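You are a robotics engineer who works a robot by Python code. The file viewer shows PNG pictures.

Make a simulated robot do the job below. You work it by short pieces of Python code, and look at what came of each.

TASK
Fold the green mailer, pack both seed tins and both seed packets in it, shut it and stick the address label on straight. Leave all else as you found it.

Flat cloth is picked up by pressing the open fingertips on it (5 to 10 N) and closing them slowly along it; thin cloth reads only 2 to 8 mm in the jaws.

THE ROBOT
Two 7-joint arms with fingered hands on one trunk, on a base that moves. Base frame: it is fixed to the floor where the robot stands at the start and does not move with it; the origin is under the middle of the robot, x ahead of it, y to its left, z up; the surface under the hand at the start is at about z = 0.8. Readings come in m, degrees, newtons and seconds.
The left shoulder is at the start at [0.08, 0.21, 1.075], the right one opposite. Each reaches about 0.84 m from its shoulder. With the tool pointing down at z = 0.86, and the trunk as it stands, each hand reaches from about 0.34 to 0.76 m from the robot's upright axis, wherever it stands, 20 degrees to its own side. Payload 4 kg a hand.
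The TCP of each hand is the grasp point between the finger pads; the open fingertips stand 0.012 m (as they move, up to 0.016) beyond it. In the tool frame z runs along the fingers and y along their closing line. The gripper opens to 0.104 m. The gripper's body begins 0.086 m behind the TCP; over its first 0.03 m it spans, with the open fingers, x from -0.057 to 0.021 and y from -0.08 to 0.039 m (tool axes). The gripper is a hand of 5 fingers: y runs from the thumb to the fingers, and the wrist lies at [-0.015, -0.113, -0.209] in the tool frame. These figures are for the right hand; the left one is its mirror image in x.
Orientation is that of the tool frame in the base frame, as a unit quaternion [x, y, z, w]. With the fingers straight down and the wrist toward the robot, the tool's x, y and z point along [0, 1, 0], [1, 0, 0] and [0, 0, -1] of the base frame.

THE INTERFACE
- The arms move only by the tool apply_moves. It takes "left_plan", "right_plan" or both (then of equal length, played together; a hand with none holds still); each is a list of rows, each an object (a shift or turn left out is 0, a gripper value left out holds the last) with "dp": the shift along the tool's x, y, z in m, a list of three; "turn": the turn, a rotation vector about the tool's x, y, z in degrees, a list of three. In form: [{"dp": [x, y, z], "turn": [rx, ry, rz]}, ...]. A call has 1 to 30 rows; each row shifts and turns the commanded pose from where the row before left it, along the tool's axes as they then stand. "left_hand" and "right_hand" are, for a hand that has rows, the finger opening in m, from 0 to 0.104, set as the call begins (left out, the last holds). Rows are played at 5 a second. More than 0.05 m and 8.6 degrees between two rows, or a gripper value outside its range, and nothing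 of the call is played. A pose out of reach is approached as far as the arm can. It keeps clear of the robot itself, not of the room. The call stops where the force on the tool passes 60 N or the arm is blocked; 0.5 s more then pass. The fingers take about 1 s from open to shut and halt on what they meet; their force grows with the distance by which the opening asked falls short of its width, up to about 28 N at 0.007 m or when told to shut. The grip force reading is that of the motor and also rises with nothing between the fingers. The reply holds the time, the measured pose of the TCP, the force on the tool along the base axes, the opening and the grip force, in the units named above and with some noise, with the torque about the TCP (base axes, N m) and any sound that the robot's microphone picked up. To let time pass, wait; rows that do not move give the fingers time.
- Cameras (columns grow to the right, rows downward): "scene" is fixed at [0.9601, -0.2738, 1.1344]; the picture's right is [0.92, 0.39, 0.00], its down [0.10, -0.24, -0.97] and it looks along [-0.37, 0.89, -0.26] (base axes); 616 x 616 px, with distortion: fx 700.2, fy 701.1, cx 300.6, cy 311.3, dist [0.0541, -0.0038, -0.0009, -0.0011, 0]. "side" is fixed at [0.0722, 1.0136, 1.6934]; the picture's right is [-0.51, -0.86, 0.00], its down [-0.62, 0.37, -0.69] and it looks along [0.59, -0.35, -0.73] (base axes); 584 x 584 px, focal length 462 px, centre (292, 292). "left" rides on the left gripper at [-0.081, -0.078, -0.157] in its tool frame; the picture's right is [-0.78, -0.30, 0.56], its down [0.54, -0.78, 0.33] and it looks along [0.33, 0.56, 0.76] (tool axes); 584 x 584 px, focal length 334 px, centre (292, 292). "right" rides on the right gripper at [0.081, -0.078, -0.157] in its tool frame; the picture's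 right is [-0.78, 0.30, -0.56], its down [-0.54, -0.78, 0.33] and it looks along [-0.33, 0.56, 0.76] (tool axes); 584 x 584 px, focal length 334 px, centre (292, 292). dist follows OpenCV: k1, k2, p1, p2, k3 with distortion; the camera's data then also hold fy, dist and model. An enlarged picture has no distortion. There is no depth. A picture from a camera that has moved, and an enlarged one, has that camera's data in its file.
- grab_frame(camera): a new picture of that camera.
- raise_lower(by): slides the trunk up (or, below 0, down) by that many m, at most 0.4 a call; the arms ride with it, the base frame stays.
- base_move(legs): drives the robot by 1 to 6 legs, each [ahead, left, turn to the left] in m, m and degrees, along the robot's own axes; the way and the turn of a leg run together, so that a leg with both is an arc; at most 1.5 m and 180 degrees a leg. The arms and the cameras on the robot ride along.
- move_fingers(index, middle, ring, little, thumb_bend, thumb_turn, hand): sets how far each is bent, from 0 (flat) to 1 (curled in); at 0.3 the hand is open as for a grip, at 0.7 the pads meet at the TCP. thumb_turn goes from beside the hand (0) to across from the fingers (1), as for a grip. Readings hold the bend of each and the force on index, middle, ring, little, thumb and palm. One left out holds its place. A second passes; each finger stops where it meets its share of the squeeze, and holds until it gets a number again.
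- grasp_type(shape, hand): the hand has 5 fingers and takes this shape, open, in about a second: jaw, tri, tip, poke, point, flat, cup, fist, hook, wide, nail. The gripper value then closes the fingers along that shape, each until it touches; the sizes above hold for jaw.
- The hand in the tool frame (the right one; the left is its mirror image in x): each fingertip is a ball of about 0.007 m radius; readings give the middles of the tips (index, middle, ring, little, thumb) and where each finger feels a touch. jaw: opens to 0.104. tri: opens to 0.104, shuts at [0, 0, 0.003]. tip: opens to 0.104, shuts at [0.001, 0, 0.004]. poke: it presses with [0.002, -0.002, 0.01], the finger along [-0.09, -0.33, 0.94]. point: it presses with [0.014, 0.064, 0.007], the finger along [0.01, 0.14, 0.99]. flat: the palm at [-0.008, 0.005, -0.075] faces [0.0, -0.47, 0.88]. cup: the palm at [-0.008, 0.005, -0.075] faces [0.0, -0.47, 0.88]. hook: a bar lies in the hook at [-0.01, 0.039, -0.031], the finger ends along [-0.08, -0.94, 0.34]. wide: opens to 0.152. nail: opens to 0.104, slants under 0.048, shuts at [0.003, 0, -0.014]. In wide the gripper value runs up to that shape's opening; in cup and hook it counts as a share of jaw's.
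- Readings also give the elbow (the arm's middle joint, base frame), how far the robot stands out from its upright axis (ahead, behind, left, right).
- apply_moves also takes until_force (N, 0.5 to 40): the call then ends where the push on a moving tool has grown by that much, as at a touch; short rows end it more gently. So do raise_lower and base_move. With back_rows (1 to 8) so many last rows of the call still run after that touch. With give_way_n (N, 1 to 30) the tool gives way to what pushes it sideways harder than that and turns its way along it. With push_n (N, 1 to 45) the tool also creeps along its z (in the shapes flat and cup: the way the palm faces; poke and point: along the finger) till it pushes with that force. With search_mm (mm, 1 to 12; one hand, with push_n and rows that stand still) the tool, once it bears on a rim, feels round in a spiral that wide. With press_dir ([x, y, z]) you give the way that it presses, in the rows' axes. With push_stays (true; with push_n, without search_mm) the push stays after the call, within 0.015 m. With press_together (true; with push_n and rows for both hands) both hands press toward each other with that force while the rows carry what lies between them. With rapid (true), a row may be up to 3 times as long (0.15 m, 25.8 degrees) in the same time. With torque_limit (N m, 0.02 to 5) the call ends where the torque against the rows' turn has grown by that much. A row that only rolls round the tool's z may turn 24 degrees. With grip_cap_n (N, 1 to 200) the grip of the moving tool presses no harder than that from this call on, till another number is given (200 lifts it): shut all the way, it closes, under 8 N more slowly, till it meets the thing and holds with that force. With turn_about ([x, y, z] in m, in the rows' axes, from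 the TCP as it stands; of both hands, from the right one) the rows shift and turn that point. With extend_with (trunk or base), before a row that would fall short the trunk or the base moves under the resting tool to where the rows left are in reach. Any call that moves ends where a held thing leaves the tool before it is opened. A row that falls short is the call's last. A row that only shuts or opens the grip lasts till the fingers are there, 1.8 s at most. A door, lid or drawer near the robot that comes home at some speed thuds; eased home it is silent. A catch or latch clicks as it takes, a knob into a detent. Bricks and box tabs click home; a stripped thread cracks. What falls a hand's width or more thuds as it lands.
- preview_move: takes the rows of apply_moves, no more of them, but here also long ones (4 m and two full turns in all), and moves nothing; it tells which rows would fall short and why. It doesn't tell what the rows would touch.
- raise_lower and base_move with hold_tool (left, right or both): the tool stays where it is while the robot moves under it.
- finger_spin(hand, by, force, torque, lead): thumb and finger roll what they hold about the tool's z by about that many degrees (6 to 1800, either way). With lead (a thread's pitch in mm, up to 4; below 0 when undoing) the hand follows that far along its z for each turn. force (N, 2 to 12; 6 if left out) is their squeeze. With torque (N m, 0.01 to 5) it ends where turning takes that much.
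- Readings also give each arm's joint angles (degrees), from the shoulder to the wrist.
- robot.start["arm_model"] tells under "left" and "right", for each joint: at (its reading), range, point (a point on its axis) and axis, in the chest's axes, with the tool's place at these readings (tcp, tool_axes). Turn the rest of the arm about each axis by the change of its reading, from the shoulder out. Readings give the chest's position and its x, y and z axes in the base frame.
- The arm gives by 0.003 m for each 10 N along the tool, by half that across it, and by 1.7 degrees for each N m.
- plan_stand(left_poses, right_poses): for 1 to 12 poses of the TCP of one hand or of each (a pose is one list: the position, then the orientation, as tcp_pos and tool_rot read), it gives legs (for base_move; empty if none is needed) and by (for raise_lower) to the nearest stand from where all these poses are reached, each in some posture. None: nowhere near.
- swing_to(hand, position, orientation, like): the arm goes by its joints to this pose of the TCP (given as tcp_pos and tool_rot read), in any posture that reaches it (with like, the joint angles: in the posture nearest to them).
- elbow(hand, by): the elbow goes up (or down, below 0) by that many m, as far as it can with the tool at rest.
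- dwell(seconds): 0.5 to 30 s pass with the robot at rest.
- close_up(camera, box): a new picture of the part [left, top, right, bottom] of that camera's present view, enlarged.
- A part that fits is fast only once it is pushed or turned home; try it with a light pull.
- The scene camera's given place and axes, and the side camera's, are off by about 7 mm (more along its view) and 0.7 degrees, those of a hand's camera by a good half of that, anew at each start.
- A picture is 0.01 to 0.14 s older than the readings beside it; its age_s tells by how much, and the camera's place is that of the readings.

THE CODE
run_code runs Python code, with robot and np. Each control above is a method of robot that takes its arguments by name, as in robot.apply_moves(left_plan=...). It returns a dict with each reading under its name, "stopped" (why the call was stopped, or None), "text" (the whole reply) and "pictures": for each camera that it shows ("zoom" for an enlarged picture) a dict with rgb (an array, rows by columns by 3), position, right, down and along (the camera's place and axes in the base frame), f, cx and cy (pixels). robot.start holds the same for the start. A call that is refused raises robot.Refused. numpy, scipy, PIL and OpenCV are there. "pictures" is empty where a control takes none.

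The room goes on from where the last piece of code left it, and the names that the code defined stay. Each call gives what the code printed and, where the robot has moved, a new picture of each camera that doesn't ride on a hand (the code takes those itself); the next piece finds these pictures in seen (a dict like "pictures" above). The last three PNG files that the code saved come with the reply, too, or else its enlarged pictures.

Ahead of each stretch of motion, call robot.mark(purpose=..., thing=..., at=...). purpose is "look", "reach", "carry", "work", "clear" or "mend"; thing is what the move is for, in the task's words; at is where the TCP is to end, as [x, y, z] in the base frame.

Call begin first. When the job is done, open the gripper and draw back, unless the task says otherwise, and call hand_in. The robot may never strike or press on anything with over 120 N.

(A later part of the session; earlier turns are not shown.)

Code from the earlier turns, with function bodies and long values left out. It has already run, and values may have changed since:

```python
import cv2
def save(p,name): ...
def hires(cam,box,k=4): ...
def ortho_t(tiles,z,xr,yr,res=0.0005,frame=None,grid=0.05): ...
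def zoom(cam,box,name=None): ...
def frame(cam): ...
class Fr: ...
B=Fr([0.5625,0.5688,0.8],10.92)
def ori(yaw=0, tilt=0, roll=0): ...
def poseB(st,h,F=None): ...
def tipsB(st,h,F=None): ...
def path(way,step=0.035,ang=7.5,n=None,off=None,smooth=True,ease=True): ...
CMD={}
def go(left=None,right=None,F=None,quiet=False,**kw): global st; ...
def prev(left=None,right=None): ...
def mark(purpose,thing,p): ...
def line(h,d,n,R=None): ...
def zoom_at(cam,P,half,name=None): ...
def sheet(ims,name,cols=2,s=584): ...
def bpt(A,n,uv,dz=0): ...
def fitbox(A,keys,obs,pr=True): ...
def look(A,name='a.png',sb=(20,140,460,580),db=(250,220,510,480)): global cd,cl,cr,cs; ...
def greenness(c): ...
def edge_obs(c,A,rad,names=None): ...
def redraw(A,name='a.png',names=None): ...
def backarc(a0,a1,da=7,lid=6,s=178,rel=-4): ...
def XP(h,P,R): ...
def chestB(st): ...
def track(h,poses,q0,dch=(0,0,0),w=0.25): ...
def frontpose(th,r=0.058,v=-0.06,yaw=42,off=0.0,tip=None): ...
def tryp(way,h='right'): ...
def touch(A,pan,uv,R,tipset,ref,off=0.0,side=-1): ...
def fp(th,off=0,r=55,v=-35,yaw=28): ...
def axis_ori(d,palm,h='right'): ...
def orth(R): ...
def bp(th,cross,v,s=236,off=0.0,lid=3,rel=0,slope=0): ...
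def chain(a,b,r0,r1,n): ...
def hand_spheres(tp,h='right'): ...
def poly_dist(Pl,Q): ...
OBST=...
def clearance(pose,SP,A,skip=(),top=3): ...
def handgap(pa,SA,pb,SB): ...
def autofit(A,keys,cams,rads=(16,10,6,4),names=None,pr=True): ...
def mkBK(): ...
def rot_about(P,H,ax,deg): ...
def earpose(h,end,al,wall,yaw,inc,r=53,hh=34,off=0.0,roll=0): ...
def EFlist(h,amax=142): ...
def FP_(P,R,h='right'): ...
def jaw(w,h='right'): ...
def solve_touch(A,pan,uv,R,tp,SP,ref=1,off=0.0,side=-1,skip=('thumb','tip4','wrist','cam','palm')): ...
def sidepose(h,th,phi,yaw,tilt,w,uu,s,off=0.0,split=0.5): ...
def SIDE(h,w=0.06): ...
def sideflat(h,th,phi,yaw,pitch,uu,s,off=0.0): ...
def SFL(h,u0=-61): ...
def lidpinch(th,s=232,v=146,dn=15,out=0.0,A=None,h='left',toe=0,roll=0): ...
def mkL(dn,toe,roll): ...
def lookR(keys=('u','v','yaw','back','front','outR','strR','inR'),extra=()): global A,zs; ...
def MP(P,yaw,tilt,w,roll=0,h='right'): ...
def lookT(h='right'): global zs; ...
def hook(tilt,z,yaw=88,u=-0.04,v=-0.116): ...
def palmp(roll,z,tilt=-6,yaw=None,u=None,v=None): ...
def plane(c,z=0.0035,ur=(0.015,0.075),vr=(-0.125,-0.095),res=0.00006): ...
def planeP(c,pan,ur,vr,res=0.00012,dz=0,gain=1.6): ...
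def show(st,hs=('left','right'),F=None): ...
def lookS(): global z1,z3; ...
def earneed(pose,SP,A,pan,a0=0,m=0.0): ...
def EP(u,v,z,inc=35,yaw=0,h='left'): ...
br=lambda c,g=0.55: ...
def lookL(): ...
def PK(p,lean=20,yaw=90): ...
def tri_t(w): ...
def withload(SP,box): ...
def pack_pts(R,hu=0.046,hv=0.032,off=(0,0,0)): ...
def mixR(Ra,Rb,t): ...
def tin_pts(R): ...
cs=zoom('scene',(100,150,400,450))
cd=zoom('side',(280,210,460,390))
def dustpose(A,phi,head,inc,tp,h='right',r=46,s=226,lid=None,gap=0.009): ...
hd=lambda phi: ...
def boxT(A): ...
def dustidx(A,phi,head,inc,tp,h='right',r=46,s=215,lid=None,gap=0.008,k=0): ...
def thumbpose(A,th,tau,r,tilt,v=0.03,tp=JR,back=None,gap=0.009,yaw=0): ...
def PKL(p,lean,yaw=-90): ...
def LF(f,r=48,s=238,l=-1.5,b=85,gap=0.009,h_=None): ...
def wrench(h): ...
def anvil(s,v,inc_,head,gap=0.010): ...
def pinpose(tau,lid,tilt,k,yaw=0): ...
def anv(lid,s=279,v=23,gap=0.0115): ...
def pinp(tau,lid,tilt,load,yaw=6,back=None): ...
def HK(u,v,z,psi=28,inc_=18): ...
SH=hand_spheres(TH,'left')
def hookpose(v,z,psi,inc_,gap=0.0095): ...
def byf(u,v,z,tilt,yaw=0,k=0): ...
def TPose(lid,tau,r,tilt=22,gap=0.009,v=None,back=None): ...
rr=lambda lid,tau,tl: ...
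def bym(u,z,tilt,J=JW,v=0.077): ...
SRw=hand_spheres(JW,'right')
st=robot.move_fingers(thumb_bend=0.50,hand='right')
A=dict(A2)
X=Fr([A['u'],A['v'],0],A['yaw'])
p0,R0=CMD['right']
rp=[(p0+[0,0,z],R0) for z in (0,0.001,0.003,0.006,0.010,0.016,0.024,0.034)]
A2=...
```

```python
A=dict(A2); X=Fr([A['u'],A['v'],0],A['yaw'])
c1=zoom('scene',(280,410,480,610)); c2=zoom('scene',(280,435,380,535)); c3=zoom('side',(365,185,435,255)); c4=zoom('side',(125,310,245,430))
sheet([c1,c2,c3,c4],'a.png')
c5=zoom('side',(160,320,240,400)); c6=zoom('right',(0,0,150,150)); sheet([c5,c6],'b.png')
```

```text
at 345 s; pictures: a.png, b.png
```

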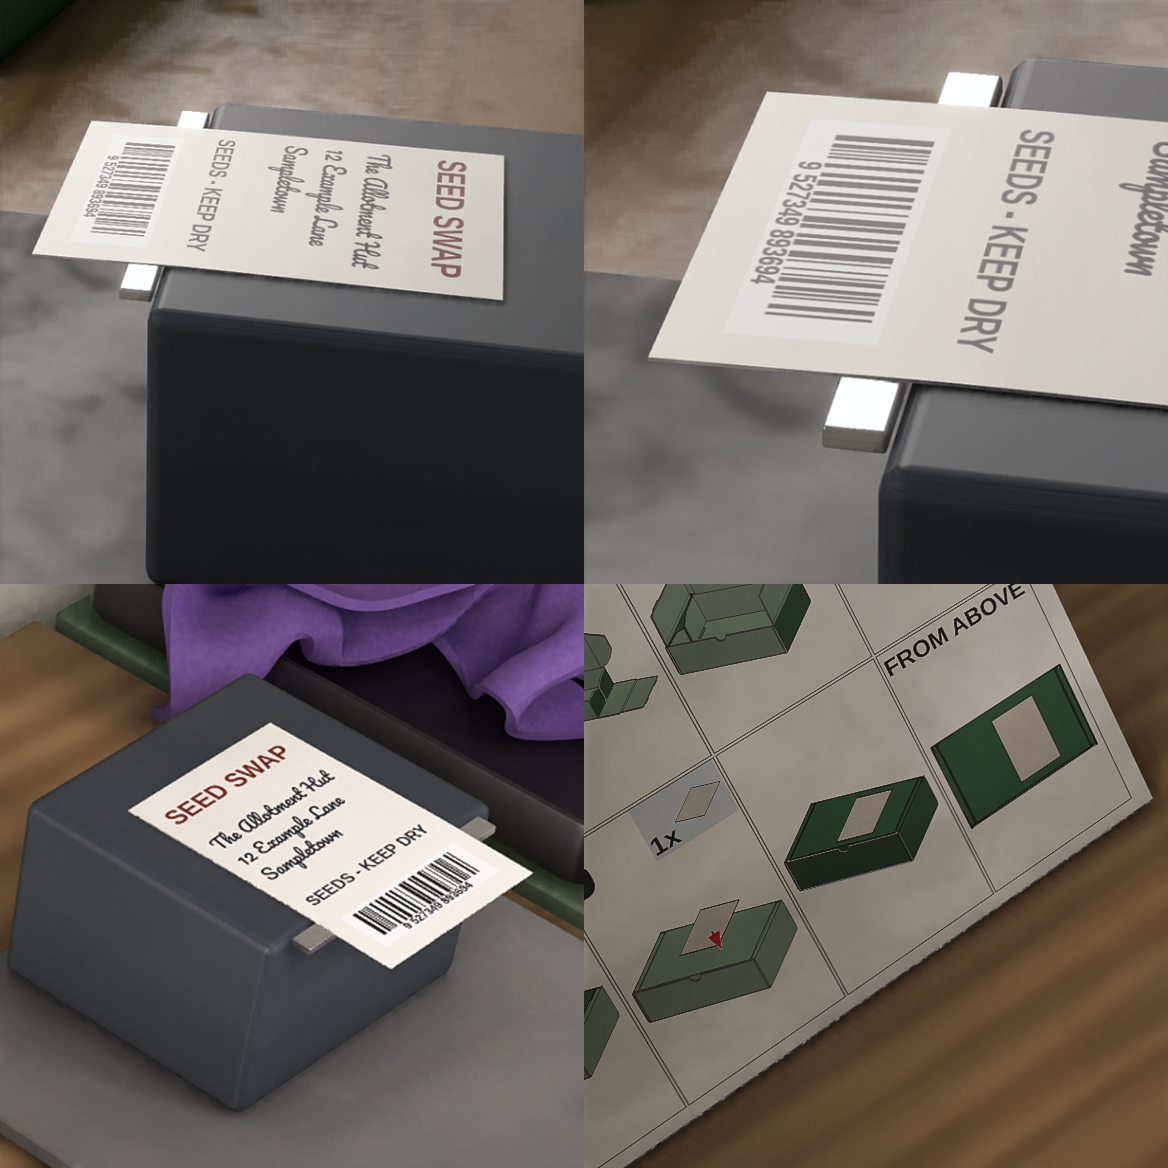

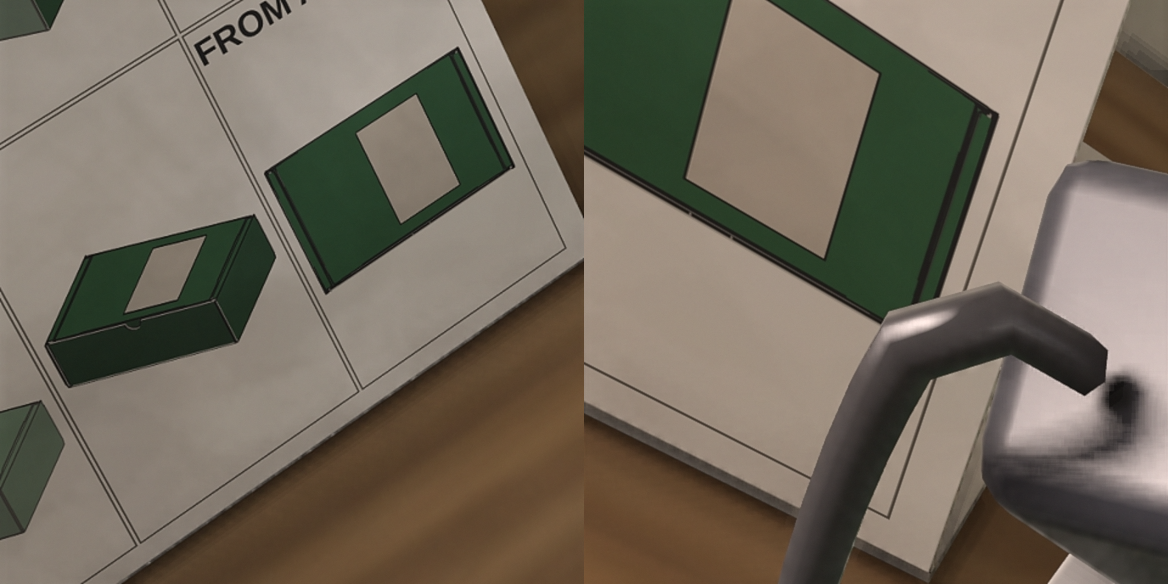

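```python
Hm=cv2.getPerspectiveTransform(np.float32([(264,172),(458,47),(515,167),(327,294)]),np.float32([(75,119),(75,-119),(-75,-119),(-75,119)]))
L=cv2.perspectiveTransform(np.float32([[(356,133),(417,94),(460,184),(401,224)]]),Hm)[0]; print(L.round(1),L.mean(0))
ts=hires('scene',[280,430,470,530],6); td=hires('side',[365,190,435,245],6)
ims=[ortho_t(t,0.084,(0.11,0.26),(-0.47,-0.35),res=0.0002,frame=B,grid=0.01) for t in (ts,td)]
save(np.hstack(ims),'a.png')
def quad(im,xr,yr,res,thr=170):
    g=cv2.cvtColor(im,cv2.COLOR_RGB2GRAY); m=(g>thr).astype(np.uint8); m=cv2.morphologyEx(m,cv2.MORPH_CLOSE,np.ones((25,25),np.uint8)); m=cv2.morphologyEx(m,cv2.MORPH_OPEN,np.ones((61,61),np.uint8))
    cs_,_=cv2.findContours(m,cv2.RETR_EXTERNAL,cv2.CHAIN_APPROX_NONE); c=max(cs_,key=cv2.contourArea); r=cv2.minAreaRect(c); bx=cv2.boxPoints(r)
    return np.c_[xr[1]-bx[:,1]*res,yr[1]-bx[:,0]*res],r
for t in (ts,td):
    q_,r=quad(ortho_t(t,0.084,(0.11,0.26),(-0.47,-0.35),res=0.0002,frame=B,grid=0),(0.11,0.26),(-0.47,-0.35),0.0002); print(q_.round(4),r)
```

```text
[[ 56.3  17.7]
 [ 55.8 -57.7]
 [-55.8 -57. ]
 [-56.1  18. ]] [  0.0527 -19.7462]
[[ 0.1292 -0.3714]
 [ 0.2426 -0.3714]
 [ 0.2426 -0.4482]
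 [ 0.1292 -0.4482]] ((298.9999694824219, 370.49993896484375), (383.99993896484375, 566.9998779296875), 0.0)
[[ 0.2436 -0.3728]
 [ 0.2436 -0.4498]
 [ 0.129  -0.4498]
 [ 0.129  -0.3728]] ((306.5, 368.5), (573.0, 385.0), 90.0)
at 348 s; pictures: a.png
```

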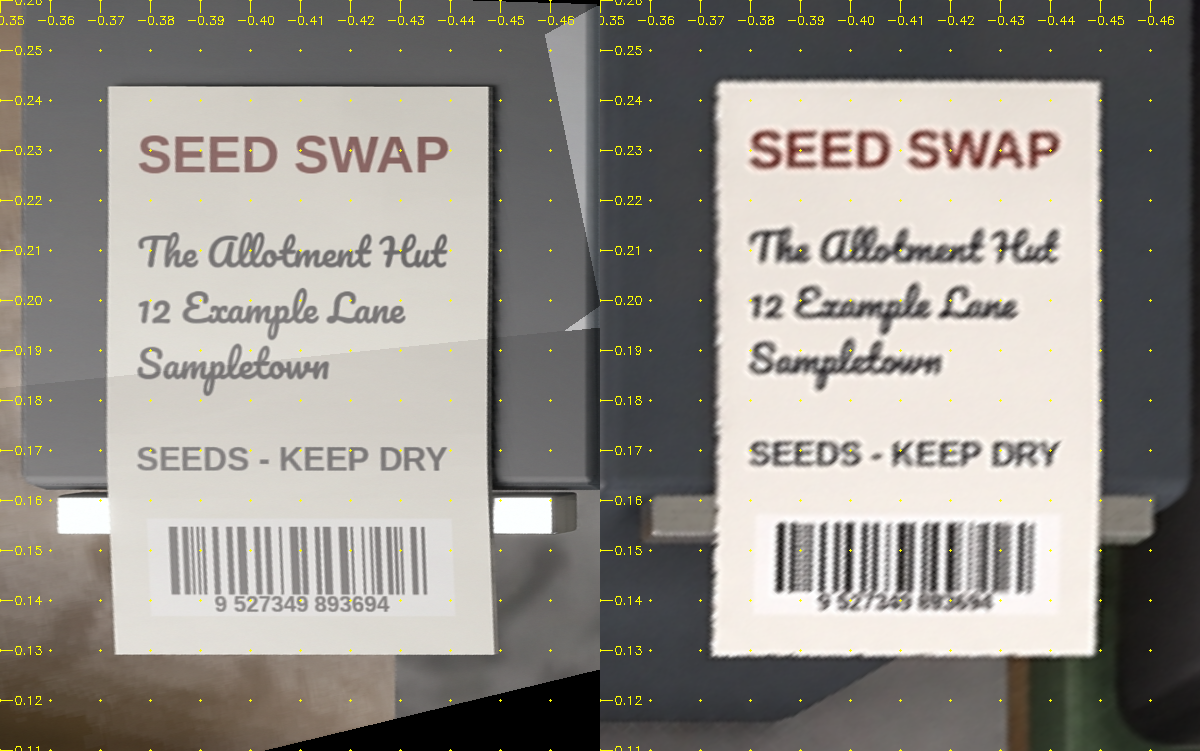

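```python
TT=tri_t(0.05); SPt=hand_spheres(TT,'right'); SPs=hand_spheres(tri_t(0.002),'right')
A['tuck']=88; A['dustR']=89; A['dustL']=100
OBST['printer']=([0.153,-0.478,0],[0.285,-0.345,0.083]); OBST.pop('tins',None); OBST['packets']=([0.02,-0.475,0],[0.07,-0.335,0.018])
G=(np.array([0.140,-0.4105,0.0855]),ori(0,62,0)); G0=(G[0]+[-0.05,0,0.012],G[1])
p0,R0=CMD['right']
way=[(p0,R0),(np.array([-0.012,0.0,0.15]),mixR(R0,G[1],0.15)),(np.array([0.0,-0.17,0.165]),mixR(R0,G[1],0.55)),(np.array([0.05,-0.36,0.125]),mixR(R0,G[1],0.93)),G0]
rp=path(way,step=0.04)
print([clearance(p,SRw,A,top=1)[0] for p in rp],[handgap(p,SRw,poseB(st,'left'),SH) for p in rp[:4]]); print(clearance(G,SPt,A,top=3))
for yo in (0,15):
    D=(bpt(A,'lid',(265,-20),-0.017),X.R@ori(yo,60,0))
    print(yo,X.inv(D[0]).round(3),clearance(D,SPs,A,top=4)); print(tryp(rp+[G,(G[0]+[-0.02,0,0.07],G[1]),(D[0]+[0,0,0.07],D[1]),D]))
    print([ (x[0].round(0),x[3].round(2)) for x in track('right',rp+[G,(G[0]+[-0.02,0,0.07],G[1]),(D[0]+[0,-0.15,0.07],D[1]),(D[0]+[0,0,0.07],D[1]),D,D],st['right_joint angles'])][-6::5])
```

```text
['tip4-front 36', 'tip4-lid 50', 'tip4-lid 50', 'tip4-lid 49', 'tip4-lid 49', 'tip4-lid 47', 'tip4-strR 46', 'tip4-strR 58', 'tip4-outR 80', 'tip4-mat 93', 'tip4-packets 75', 'tip4-packets 56', 'tip4-packets 43', 'tip4-packets 27', 'tip4-packets 19'] ['tip0/thumb 55', 'tip0/thumb 85', 'tip0/thumb 108', 'tip0/tip4 134']
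['tip4-printer 19', 'wrist-mat 30', 'wrist-table 36']
0 [-0.038 -0.02   0.092] ['thumb-lid -1', 'thumb-tuck 1', 'thumb-front 3', 'dist3-dustR 51']
every row is in reach
[(array([ 44.,  36., -38.,  53., -20.,  21.,  41.]), array([-0.39, -0.36,  0.1 ])), (array([  77.,  -21., -104.,   86., -120.,  -40.,   96.]), array([-0.54, -0.14,  0.07]))]
15 [-0.038 -0.02   0.092] ['thumb-lid -1', 'thumb-tuck 1', 'thumb-front 4', 'dist3-dustR 42']
every row is in reach
[(array([ 44.,  36., -38.,  53., -20.,  21.,  41.]), array([-0.39, -0.36,  0.1 ])), (array([ 34.,   1., -70.,  95., -94., -35.,  91.]), array([-0.51, -0.26,  0.05]))]
at 351 s; pictures: scene, side
```

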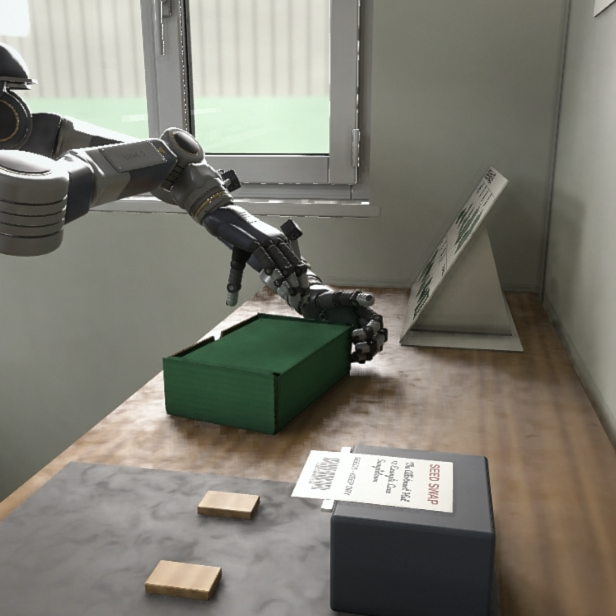

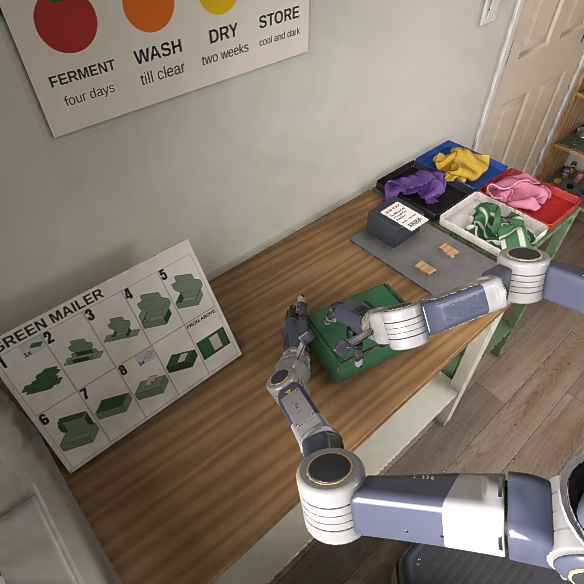

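```python
G0=(G[0]+[-0.042,0,0.014],G[1])
way=[(p0,R0),(np.array([-0.012,0.0,0.14]),mixR(R0,G[1],0.15)),(np.array([0.005,-0.17,0.165]),mixR(R0,G[1],0.55)),(np.array([0.06,-0.365,0.13]),mixR(R0,G[1],0.93)),G0]
rp=path(way,step=0.04); print([clearance(p,SRw,A,top=1)[0] for p in rp])
mark('reach','address label',G[0])
go(right=rp)
st=robot.grasp_type(shape='tri',hand='right'); show(st); print(poseB(st,'right')[0]-CMD['right'][0])
cr=frame('right'); cs=zoom('scene',(150,380,386,616)); cd=zoom('side',(280,270,440,430)); cl=frame('left')
sheet([cr,cs,cd,cv2.resize(ortho_t([cr],0.084,(0.11,0.26),(-0.485,-0.335),res=0.00025,frame=B,grid=0.01),(584,584))],'a.png')
```

```text
['tip4-front 32', 'tip4-lid 41', 'tip4-lid 42', 'tip4-lid 45', 'tip4-lid 46', 'tip4-lid 46', 'tip4-strR 47', 'tip4-strR 59', 'tip4-outR 82', 'tip4-mat 95', 'tip4-packets 76', 'tip4-packets 61', 'tip4-packets 49', 'tip4-packets 30', 'tip4-packets 21']
t 355.9 stopped None
  right p [ 0.1004 -0.4102  0.1041] z [ 0.88  0.   -0.47] y [0.47 0.01 0.88] F [-0.2 -0.1  0.3] w 0.0959 ff [0.1, 0.1, 0.0, 0.1, 0.1, 0.0] 
     q [66.3, 60.3, -103.1, 66.9, -98.0, -32.5, 164.7] elb [-0.414 -0.491  0.208]
t 357.0 stopped None
  left p [0.0799 0.0195 0.0508] z [-0.01 -0.93 -0.36] y [ 1.   -0.01  0.  ] F [0.4 0.4 0.7] w 0.0397 ff [0.0, 0.1, 0.0, 0.5, 0.0, 0.0] 
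     q [29.8, 71.2, -113.8, 48.7, 21.1, 30.0, 134.6] elb [-0.269  0.338  0.263]
  right p [ 0.1004 -0.4102  0.104 ] z [ 0.88  0.   -0.47] y [0.47 0.   0.88] F [ 0.8 -0.2  0. ] w 0.096 ff [0.1, 0.0, 0.1, 0.1, 0.1, 0.0] 
     q [66.3, 60.3, -103.1, 66.9, -98.0, -32.6, 164.7] elb [-0.414 -0.491  0.208]
[0.0024 0.0003 0.0045]
at 359 s; pictures: scene, side, a.png
```

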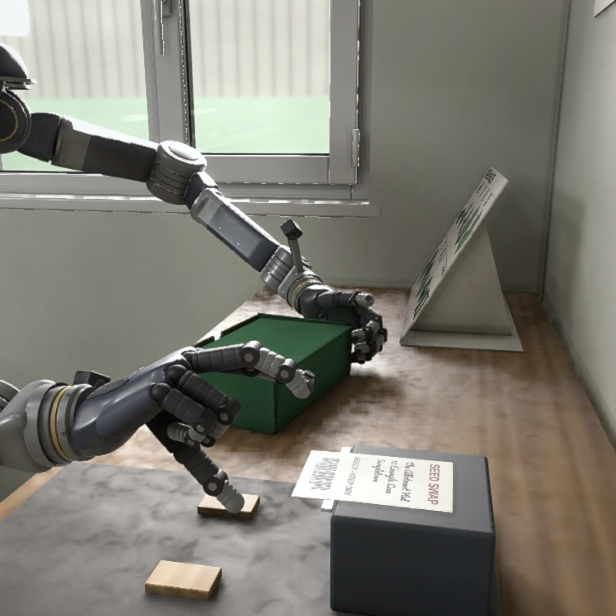

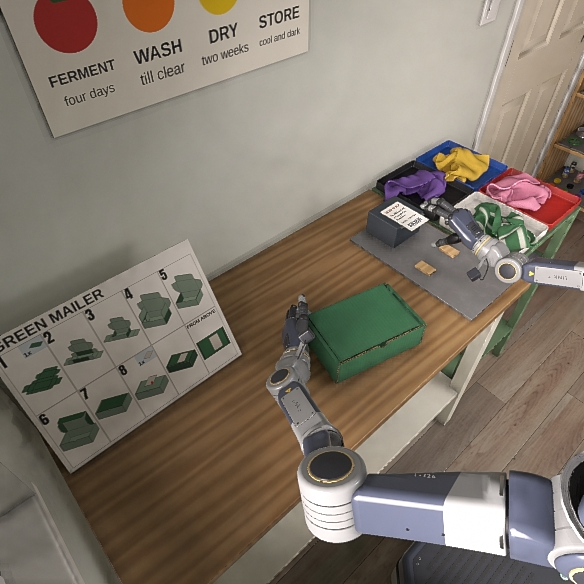

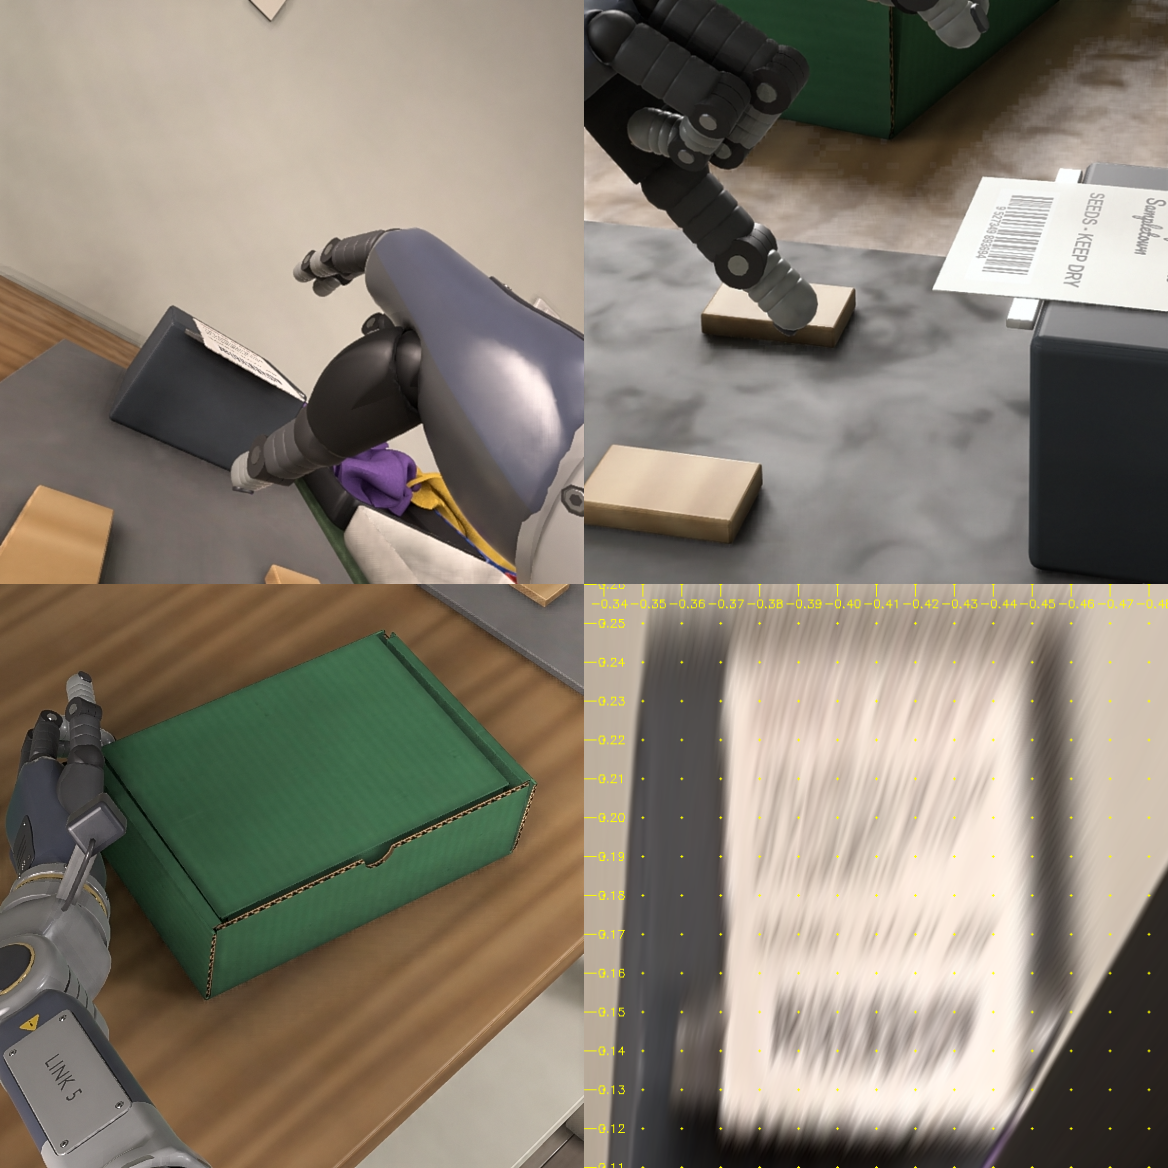

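```python
CMD['right']=poseB(st,'right')
G=(np.array([0.1405,-0.4105,0.0855]),ori(0,62,0))
D=(bpt(A,'lid',(265,-20),-0.018),X.R@ori(0,60,0))
print(tryp([G,(G[0]+[-0.02,0,0.07],G[1]),(D[0]+[0,-0.15,0.07],D[1]),(D[0]+[0,0,0.07],D[1]),D]))
rp=path([CMD['right'],(G[0]+[-0.018,0,0.003],G[1]),G],step=0.012)
mark('reach','address label',G[0])
go(right=rp,right_hand=0.03); print(tipsB(st,'right').round(4),poseB(st,'right')[0]-G[0])
sheet([zoom_at('scene',G[0]+[0.02,0,0],80),zoom_at('right',G[0],110)],'a.png')
```

```text
every row is in reach
t 362.4 stopped None
  right p [ 0.1417 -0.4108  0.0843] z [ 0.88  0.   -0.47] y [0.47 0.   0.88] F [0.7 0.9 0.2] w 0.0298 ff [0.1, 0.1, 0.1, 0.0, 0.1, 0.0] 
     q [55.5, 60.8, -102.2, 53.1, -99.3, -35.8, 171.8] elb [-0.37  -0.469  0.208]
[[ 0.1534 -0.4025  0.1004]
 [ 0.1544 -0.4201  0.1013]
 [ 0.0886 -0.4358  0.1041]
 [ 0.0832 -0.4475  0.1062]
 [ 0.1347 -0.4104  0.0671]] [ 0.0012 -0.0003 -0.0012]
at 362 s; pictures: scene, side, a.png
```

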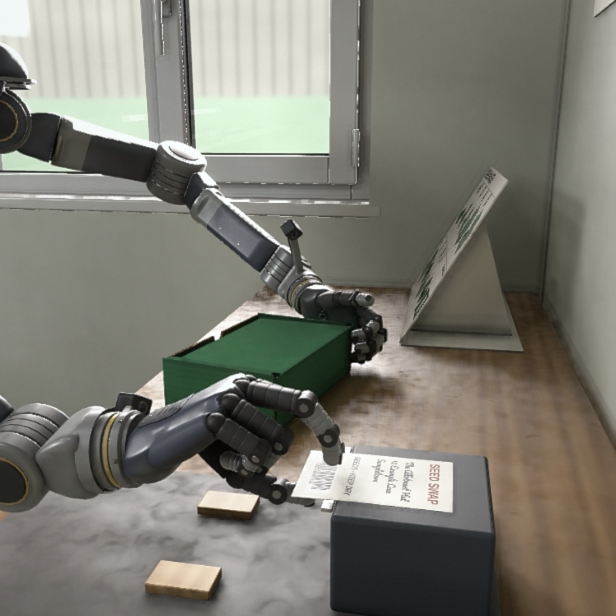

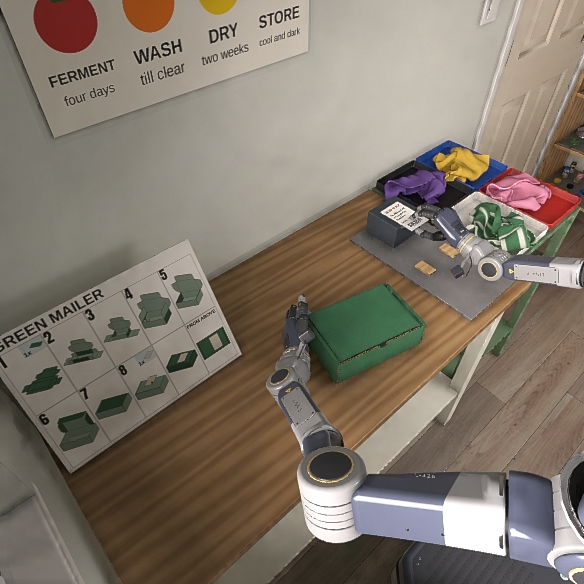

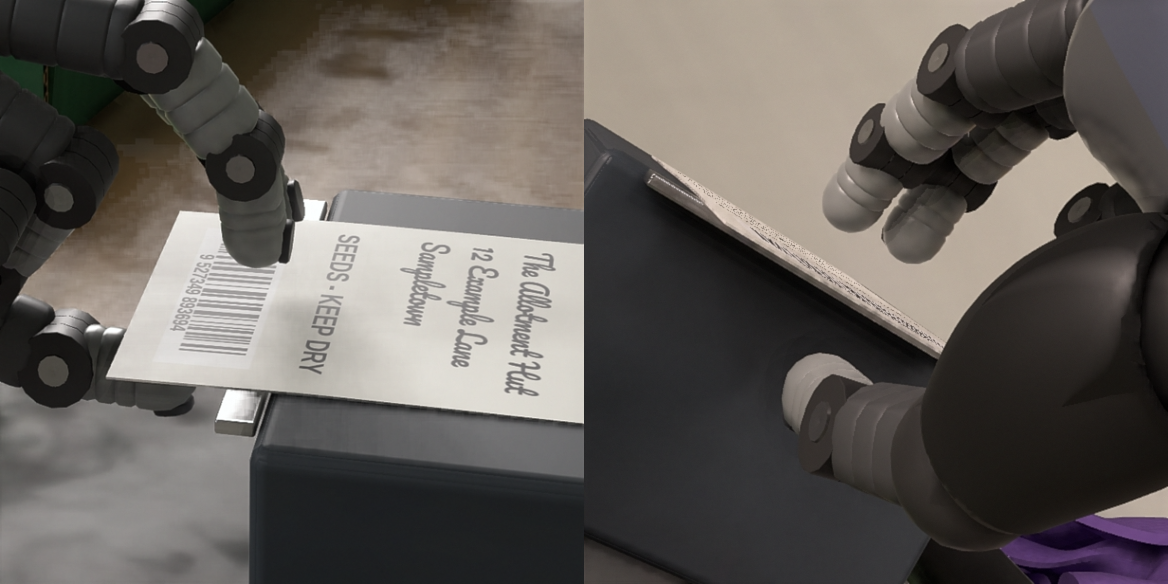

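```python
go(right=[(CMD['right'][0]+[-0.0005,0,0.001],CMD['right'][1])],right_hand=0.0,grip_cap_n=7)
print(tipsB(st,'right').round(4),st['right_touch'],st['right_gripper_force'])
sheet([zoom_at('scene',G[0]+[0.03,0,0],90),zoom_at('right',G[0],110)],'a.png')
```

```text
t 363.1 stopped None
  right p [ 0.1402 -0.411   0.0848] z [ 0.88 -0.   -0.47] y [0.47 0.   0.88] F [-0.3 -0.7  0.1] w 0.0128 ff [0.0, 0.1, 0.0, 0.0, 0.0, 0.0] 
     q [55.9, 60.9, -102.2, 53.4, -99.3, -35.6, 171.7] elb [-0.371 -0.471  0.21 ]
Traceback (most recent call last):
  File "code198", line 2, in <module>
    print(tipsB(st,'right').round(4),st['right_touch'],st['right_gripper_force'])
                                     ~~^^^^^^^^^^^^^^^
KeyError: 'right_touch'
at 363 s; pictures: scene, side
```

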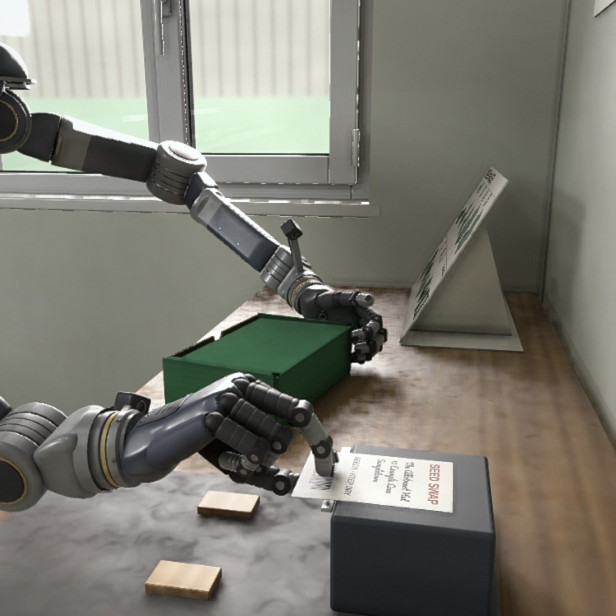

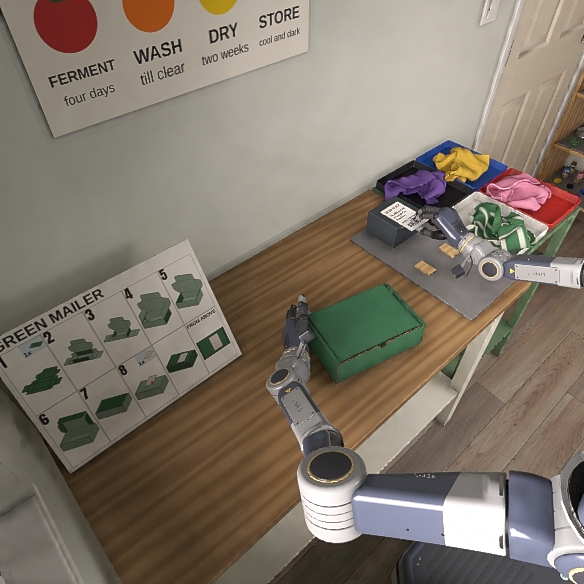

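```python
st=robot.dwell(seconds=0.6); show(st,['right'])
print(tipsB(st,'right').round(4),st.get('right_touch'),st['right_gripper_force'])
sheet([zoom_at('scene',G[0]+[0.03,0,0],90),zoom_at('right',G[0],110)],'a.png')
```

```text
t 363.9 stopped None
  right p [ 0.14   -0.4119  0.0868] z [ 0.89 -0.   -0.46] y [ 0.46 -0.    0.89] F [1.6 0.2 4.6] w 0.0 ff [5.7, 2.7, 0.1, 0.0, 2.9, 0.0] 
     q [55.9, 60.9, -102.1, 53.5, -99.3, -35.8, 171.7] elb [-0.371 -0.471  0.21 ]
  >> ['left_mean force: [-0.1, 0.22, -0.19]', 'right_mean force: [-0.17, -0.25, 1.99]']
[[ 0.1468 -0.403   0.0902]
 [ 0.1459 -0.4211  0.0906]
 [ 0.0864 -0.4367  0.1075]
 [ 0.0793 -0.4475  0.109 ]
 [ 0.1393 -0.4118  0.0781]] [[0.0092, 0.0015, 0.0065], [-0.0069, 0.0022, 0.008], None, None, [0.0006, -0.0045, -0.0048]] 7.2
at 364 s; pictures: scene, side, a.png
```

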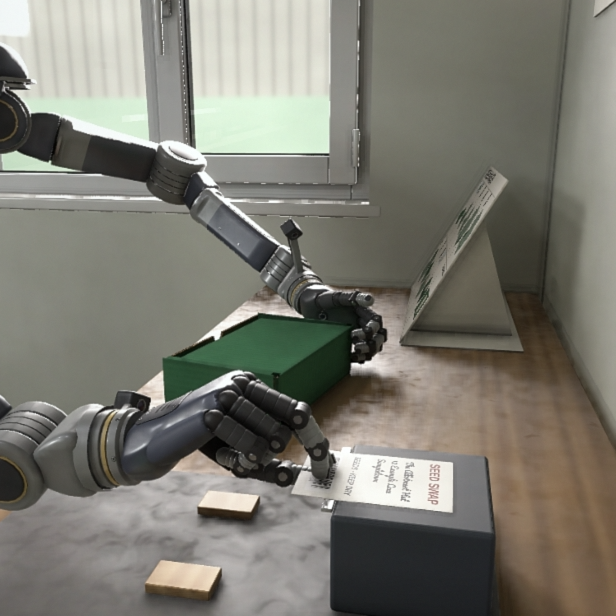

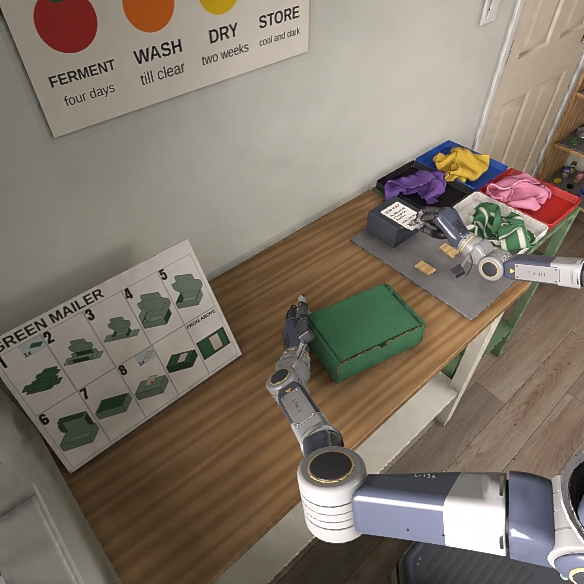

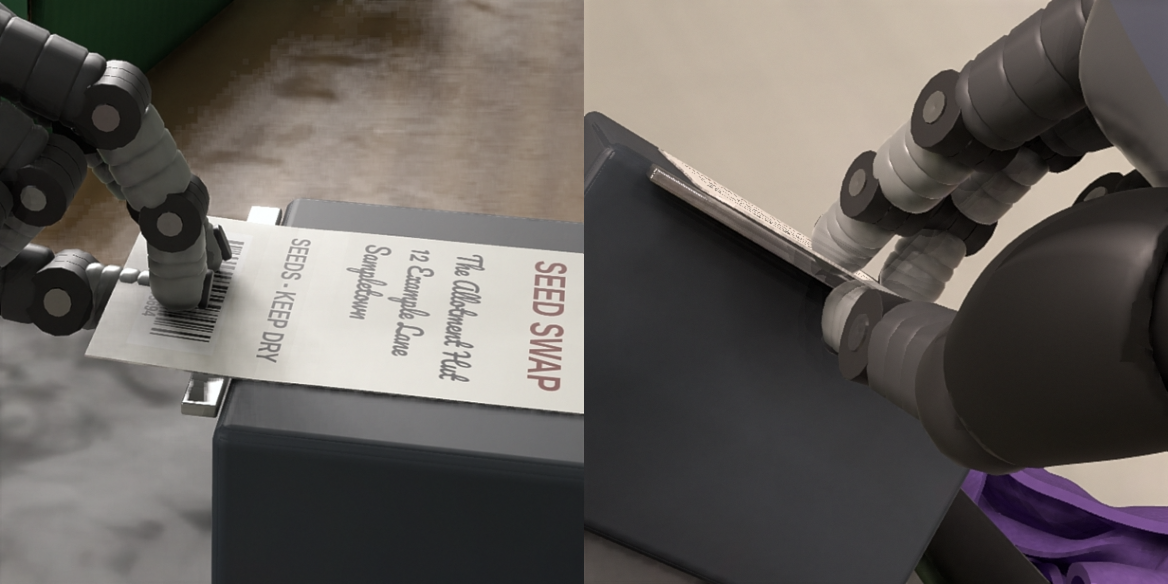

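```python
p0,R0=CMD['right']
rp=[(p0+[-du,0,dz],R0) for du,dz in ((0,0.002),(0.0005,0.005),(0.0015,0.010),(0.004,0.018),(0.008,0.028),(0.013,0.040))]
mark('carry','address label',bpt(A,'lid',(265,-20),-0.018))
go(right=rp); print(tipsB(st,'right').round(4),st.get('right_touch'),st['right_gripper_force'])
sheet([zoom_at('scene',CMD['right'][0]+[0.04,0,-0.01],100),zoom_at('right',CMD['right'][0],130),zoom_at('side',CMD['right'][0]+[0.04,0,-0.01],35),frame('right')],'a.png')
```

```text
t 365.8 stopped None
  right p [ 0.1263 -0.4126  0.123 ] z [ 0.88 -0.   -0.47] y [0.47 0.   0.88] F [-0.5 -0.7 -0.3] w 0.0 ff [3.3, 2.2, 0.1, 0.1, 5.7, 0.0] 
     q [62.0, 62.5, -99.5, 63.9, -95.1, -29.9, 163.8] elb [-0.397 -0.484  0.223]
[[ 0.1309 -0.4043  0.1239]
 [ 0.1315 -0.4214  0.126 ]
 [ 0.0663 -0.438   0.1494]
 [ 0.0606 -0.4492  0.1505]
 [ 0.1249 -0.4128  0.1163]] [[0.0088, -0.0018, 0.0044], [-0.0088, 0.0004, 0.0028], None, None, [0.0013, -0.0023, 0.0028]] 7.2
at 366 s; pictures: scene, side, a.png
```

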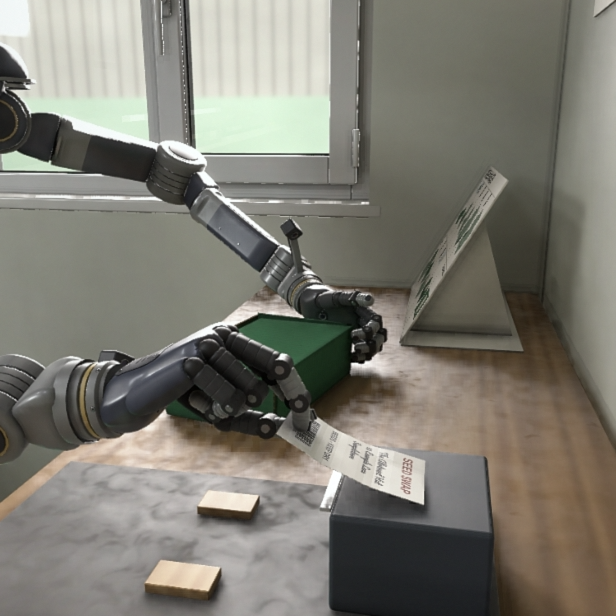

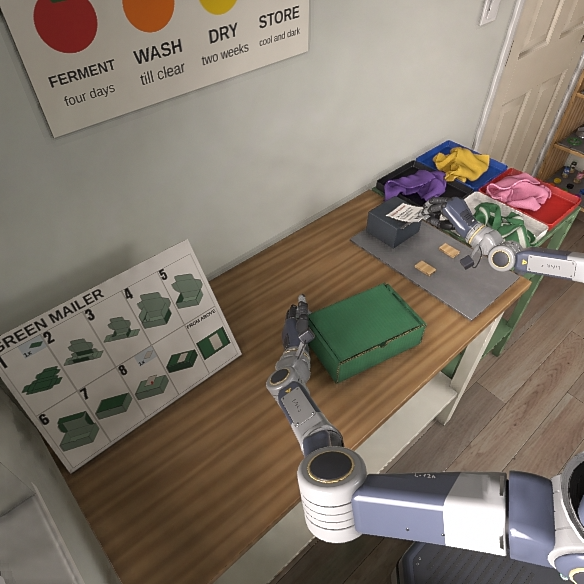

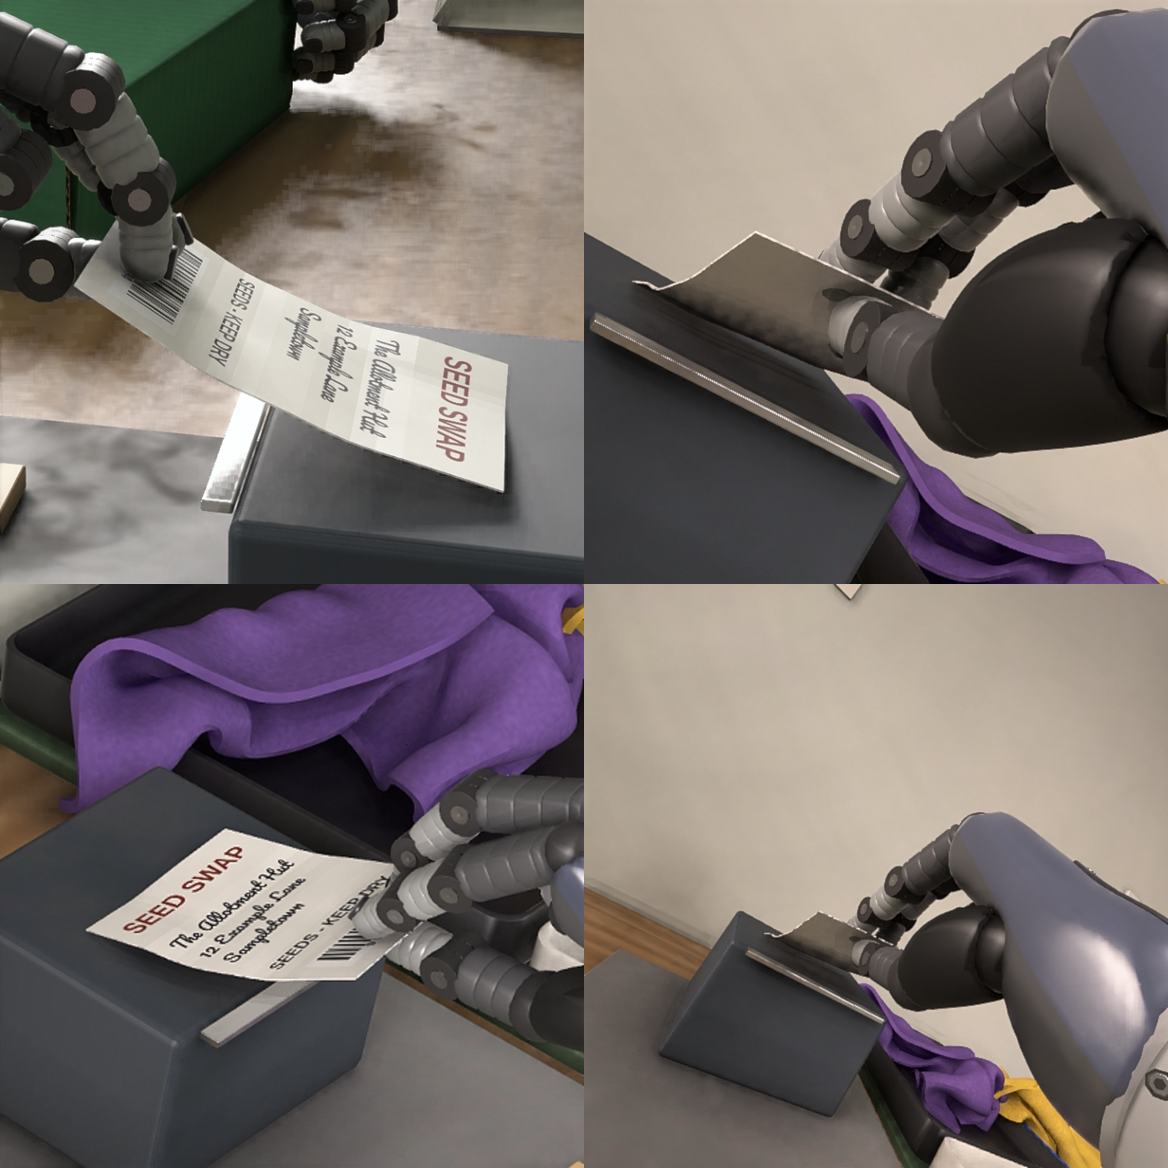

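```python
A=autofit(A,['u','v','yaw','back','lid','front'],[zoom('side',(290,265,440,415)),zoom('scene',(140,270,390,520)),frame('left')],rads=(8,5,3),names=['base','front','back','lid','outL','outR','strL','strR']); X=Fr([A['u'],A['v'],0],A['yaw'])
print(X.inv(bpt(A,'lid',(145,-20),-0.001)),X.inv(bpt(A,'lid',(289.5,-20),-0.001)))
TH=np.array(st['left_fingertips'])
def LP_(u,v,z,head=-62,tilt=33,roll=0,k=1):
    R=X.R@ori(head,tilt,roll); return (X([u,v,z])-R@TH[k],R)
for tl in (25,33,40): print(tl,(TH@LP_(0,0,0,tilt=tl)[1].T)[:,2].round(4))
p0,R0=CMD['right']; Hh=(X([-0.010,-0.02,0.19]),X.R@ori(0,66,0))
wayR=[(p0,R0),(np.array([0.108,-0.411,0.168]),R0),(np.array([0.07,-0.35,0.198]),mixR(R0,Hh[1],0.2)),(np.array([0.015,-0.19,0.203]),mixR(R0,Hh[1],0.7)),Hh]
pl,Rl=CMD['left']; HL=LP_(0.045,0.075,0.115)
wayL=[(pl,Rl),(pl+X.R@np.array([0.010,0.016,0.012]),Rl),(pl+X.R@np.array([0.006,0.03,0.06]),mixR(Rl,HL[1],0.25)),(HL[0]+X.R@np.array([0.004,0.02,0.012]),mixR(Rl,HL[1],0.75)),HL]
n=max(len(path(wayR,step=0.03)),len(path(wayL,step=0.03))); rp=path(wayR,n=n); lp=path(wayL,n=n); print(n)
print([clearance(p,SH,A,top=1)[0] for p in lp]); print([handgap(a,SPs,b,SH) for a,b in zip(rp,lp)][-5:])
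Dn=(bpt(A,'lid',(262,-20),-0.019),X.R@ori(0,60,0))
for u_ in (0.015,0.045): print(handgap(Dn,SPs,LP_(u_,-0.015,0.081),SH),clearance(LP_(u_,-0.015,0.081),SH,A,top=5))
prev(left=lp,right=rp); print(tryp(lp+[LP_(0.015,-0.015,0.081),LP_(0.045,-0.015,0.081)],'left')); print(tryp(rp+[Dn]))
```

```text
fit u=0.0023(0.3) v=-0.0435(0.2) yaw=-13.3(0.2) back=84.8(0.3) lid=93.4(0.4) front=93.7(0.9) n 263 med 0.59
[ 0.0804 -0.02    0.0736] [-0.064  -0.02    0.0781]
25 [0.0282 0.0248 0.0276 0.0356 0.0585]
33 [0.0311 0.0288 0.0304 0.0361 0.0614]
40 [0.0331 0.0318 0.0323 0.036  0.0629]
16
['tip0-back 15', 'tip2-back 19', 'tip2-back 22', 'tip2-back 32', 'tip2-back 38', 'tip2-back 40', 'tip2-back 41', 'tip2-outL 40', 'tip2-outL 39', 'tip2-strL 37', 'tip2-strL 37', 'tip2-strL 37', 'tip2-strL 37', 'tip2-strL 36', 'tip1-lid 34', 'tip1-lid 33']
['tip0/tip4 175', 'tip0/tip4 144', 'tip0/tip4 112', 'tip0/tip4 81', 'thumb/tip4 67']
dist0/thumb -9 ['tip1-lid -2', 'wrist-strL 20', 'wrist-dustL 20', 'wrist-inL 21', 'wrist-outL 22']
dist1/thumb 6 ['tip1-lid -1', 'dist3-back 11', 'wrist-strL 20', 'wrist-dustL 21', 'wrist-inL 21']
every row is in reach
every row is in reach
every row is in reach
at 366 s; pictures: scene, side, 1117_zoom.png, 1118_zoom.png
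```

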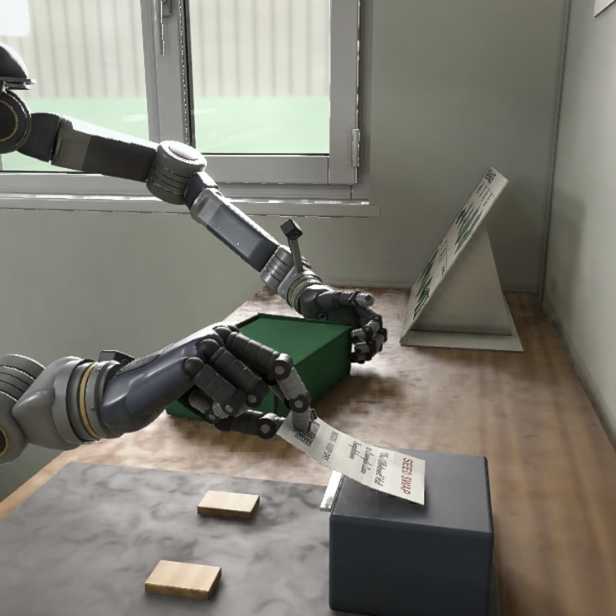

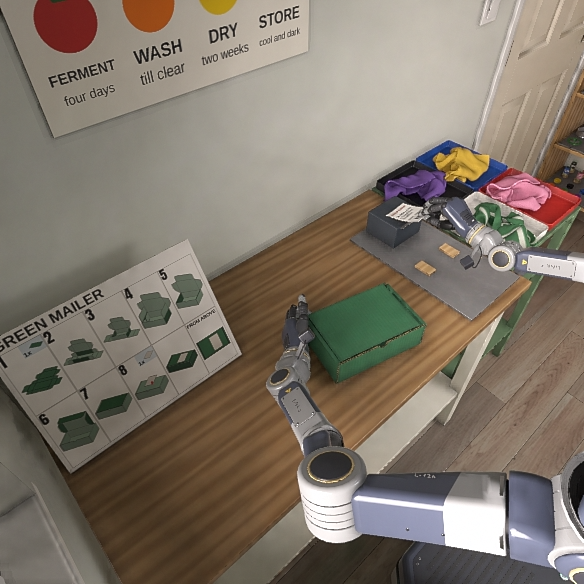

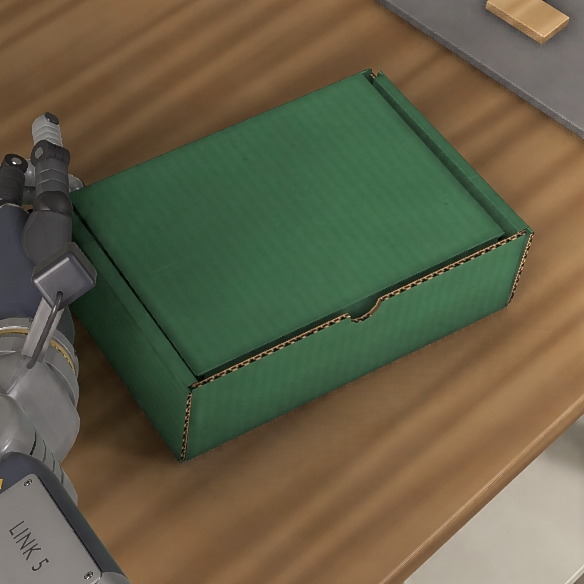

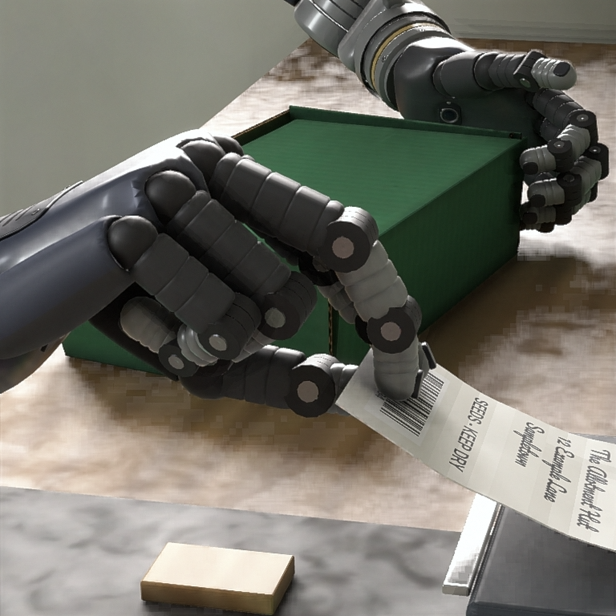

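```python
print(A)
print(len(rp),len(lp))
print(rp[0],rp[-1]); print(lp[0],lp[-1])
look(A,'a.png')
```

```text
{'u': 0.0022763137751489458, 'v': -0.0434962780043066, 'yaw': -13.29802786409174, 'tip': -0.5249991441374319, 'back': 84.84601577664876, 'lid': 93.38079439041142, 'dustR': 89, 'front': 93.70483566275891, 'earFL': 90, 'earFR': 90, 'earBR': 90, 'outR': 90, 'strR': 80, 'inR': 100, 'dustL': 100, 'earBL': 90, 'outL': 90, 'strL': 80, 'inL': 100, 'tuck': 88, 'roll': 0}
16 16
(array([ 0.1202, -0.4109,  0.1446]), array([[-0.    ,  0.4695,  0.8829],
       [ 1.    ,  0.    ,  0.    ],
       [-0.    ,  0.8829, -0.4695]])) (array([-0.0121, -0.0607,  0.19  ]), array([[ 0.23  ,  0.3958,  0.8891],
       [ 0.9732, -0.0936, -0.2101],
       [-0.    ,  0.9135, -0.4067]]))
(array([0.0935, 0.0304, 0.0594]), array([[ 0.0029,  1.    , -0.0076],
       [ 0.3584, -0.0081, -0.9335],
       [-0.9336,  0.    , -0.3584]])) (array([0.0474, 0.0424, 0.0862]), array([[ 0.9673,  0.2128,  0.1382],
       [ 0.2538, -0.8112, -0.5268],
       [-0.    ,  0.5446, -0.8387]]))
at 366 s; pictures: a.png
```

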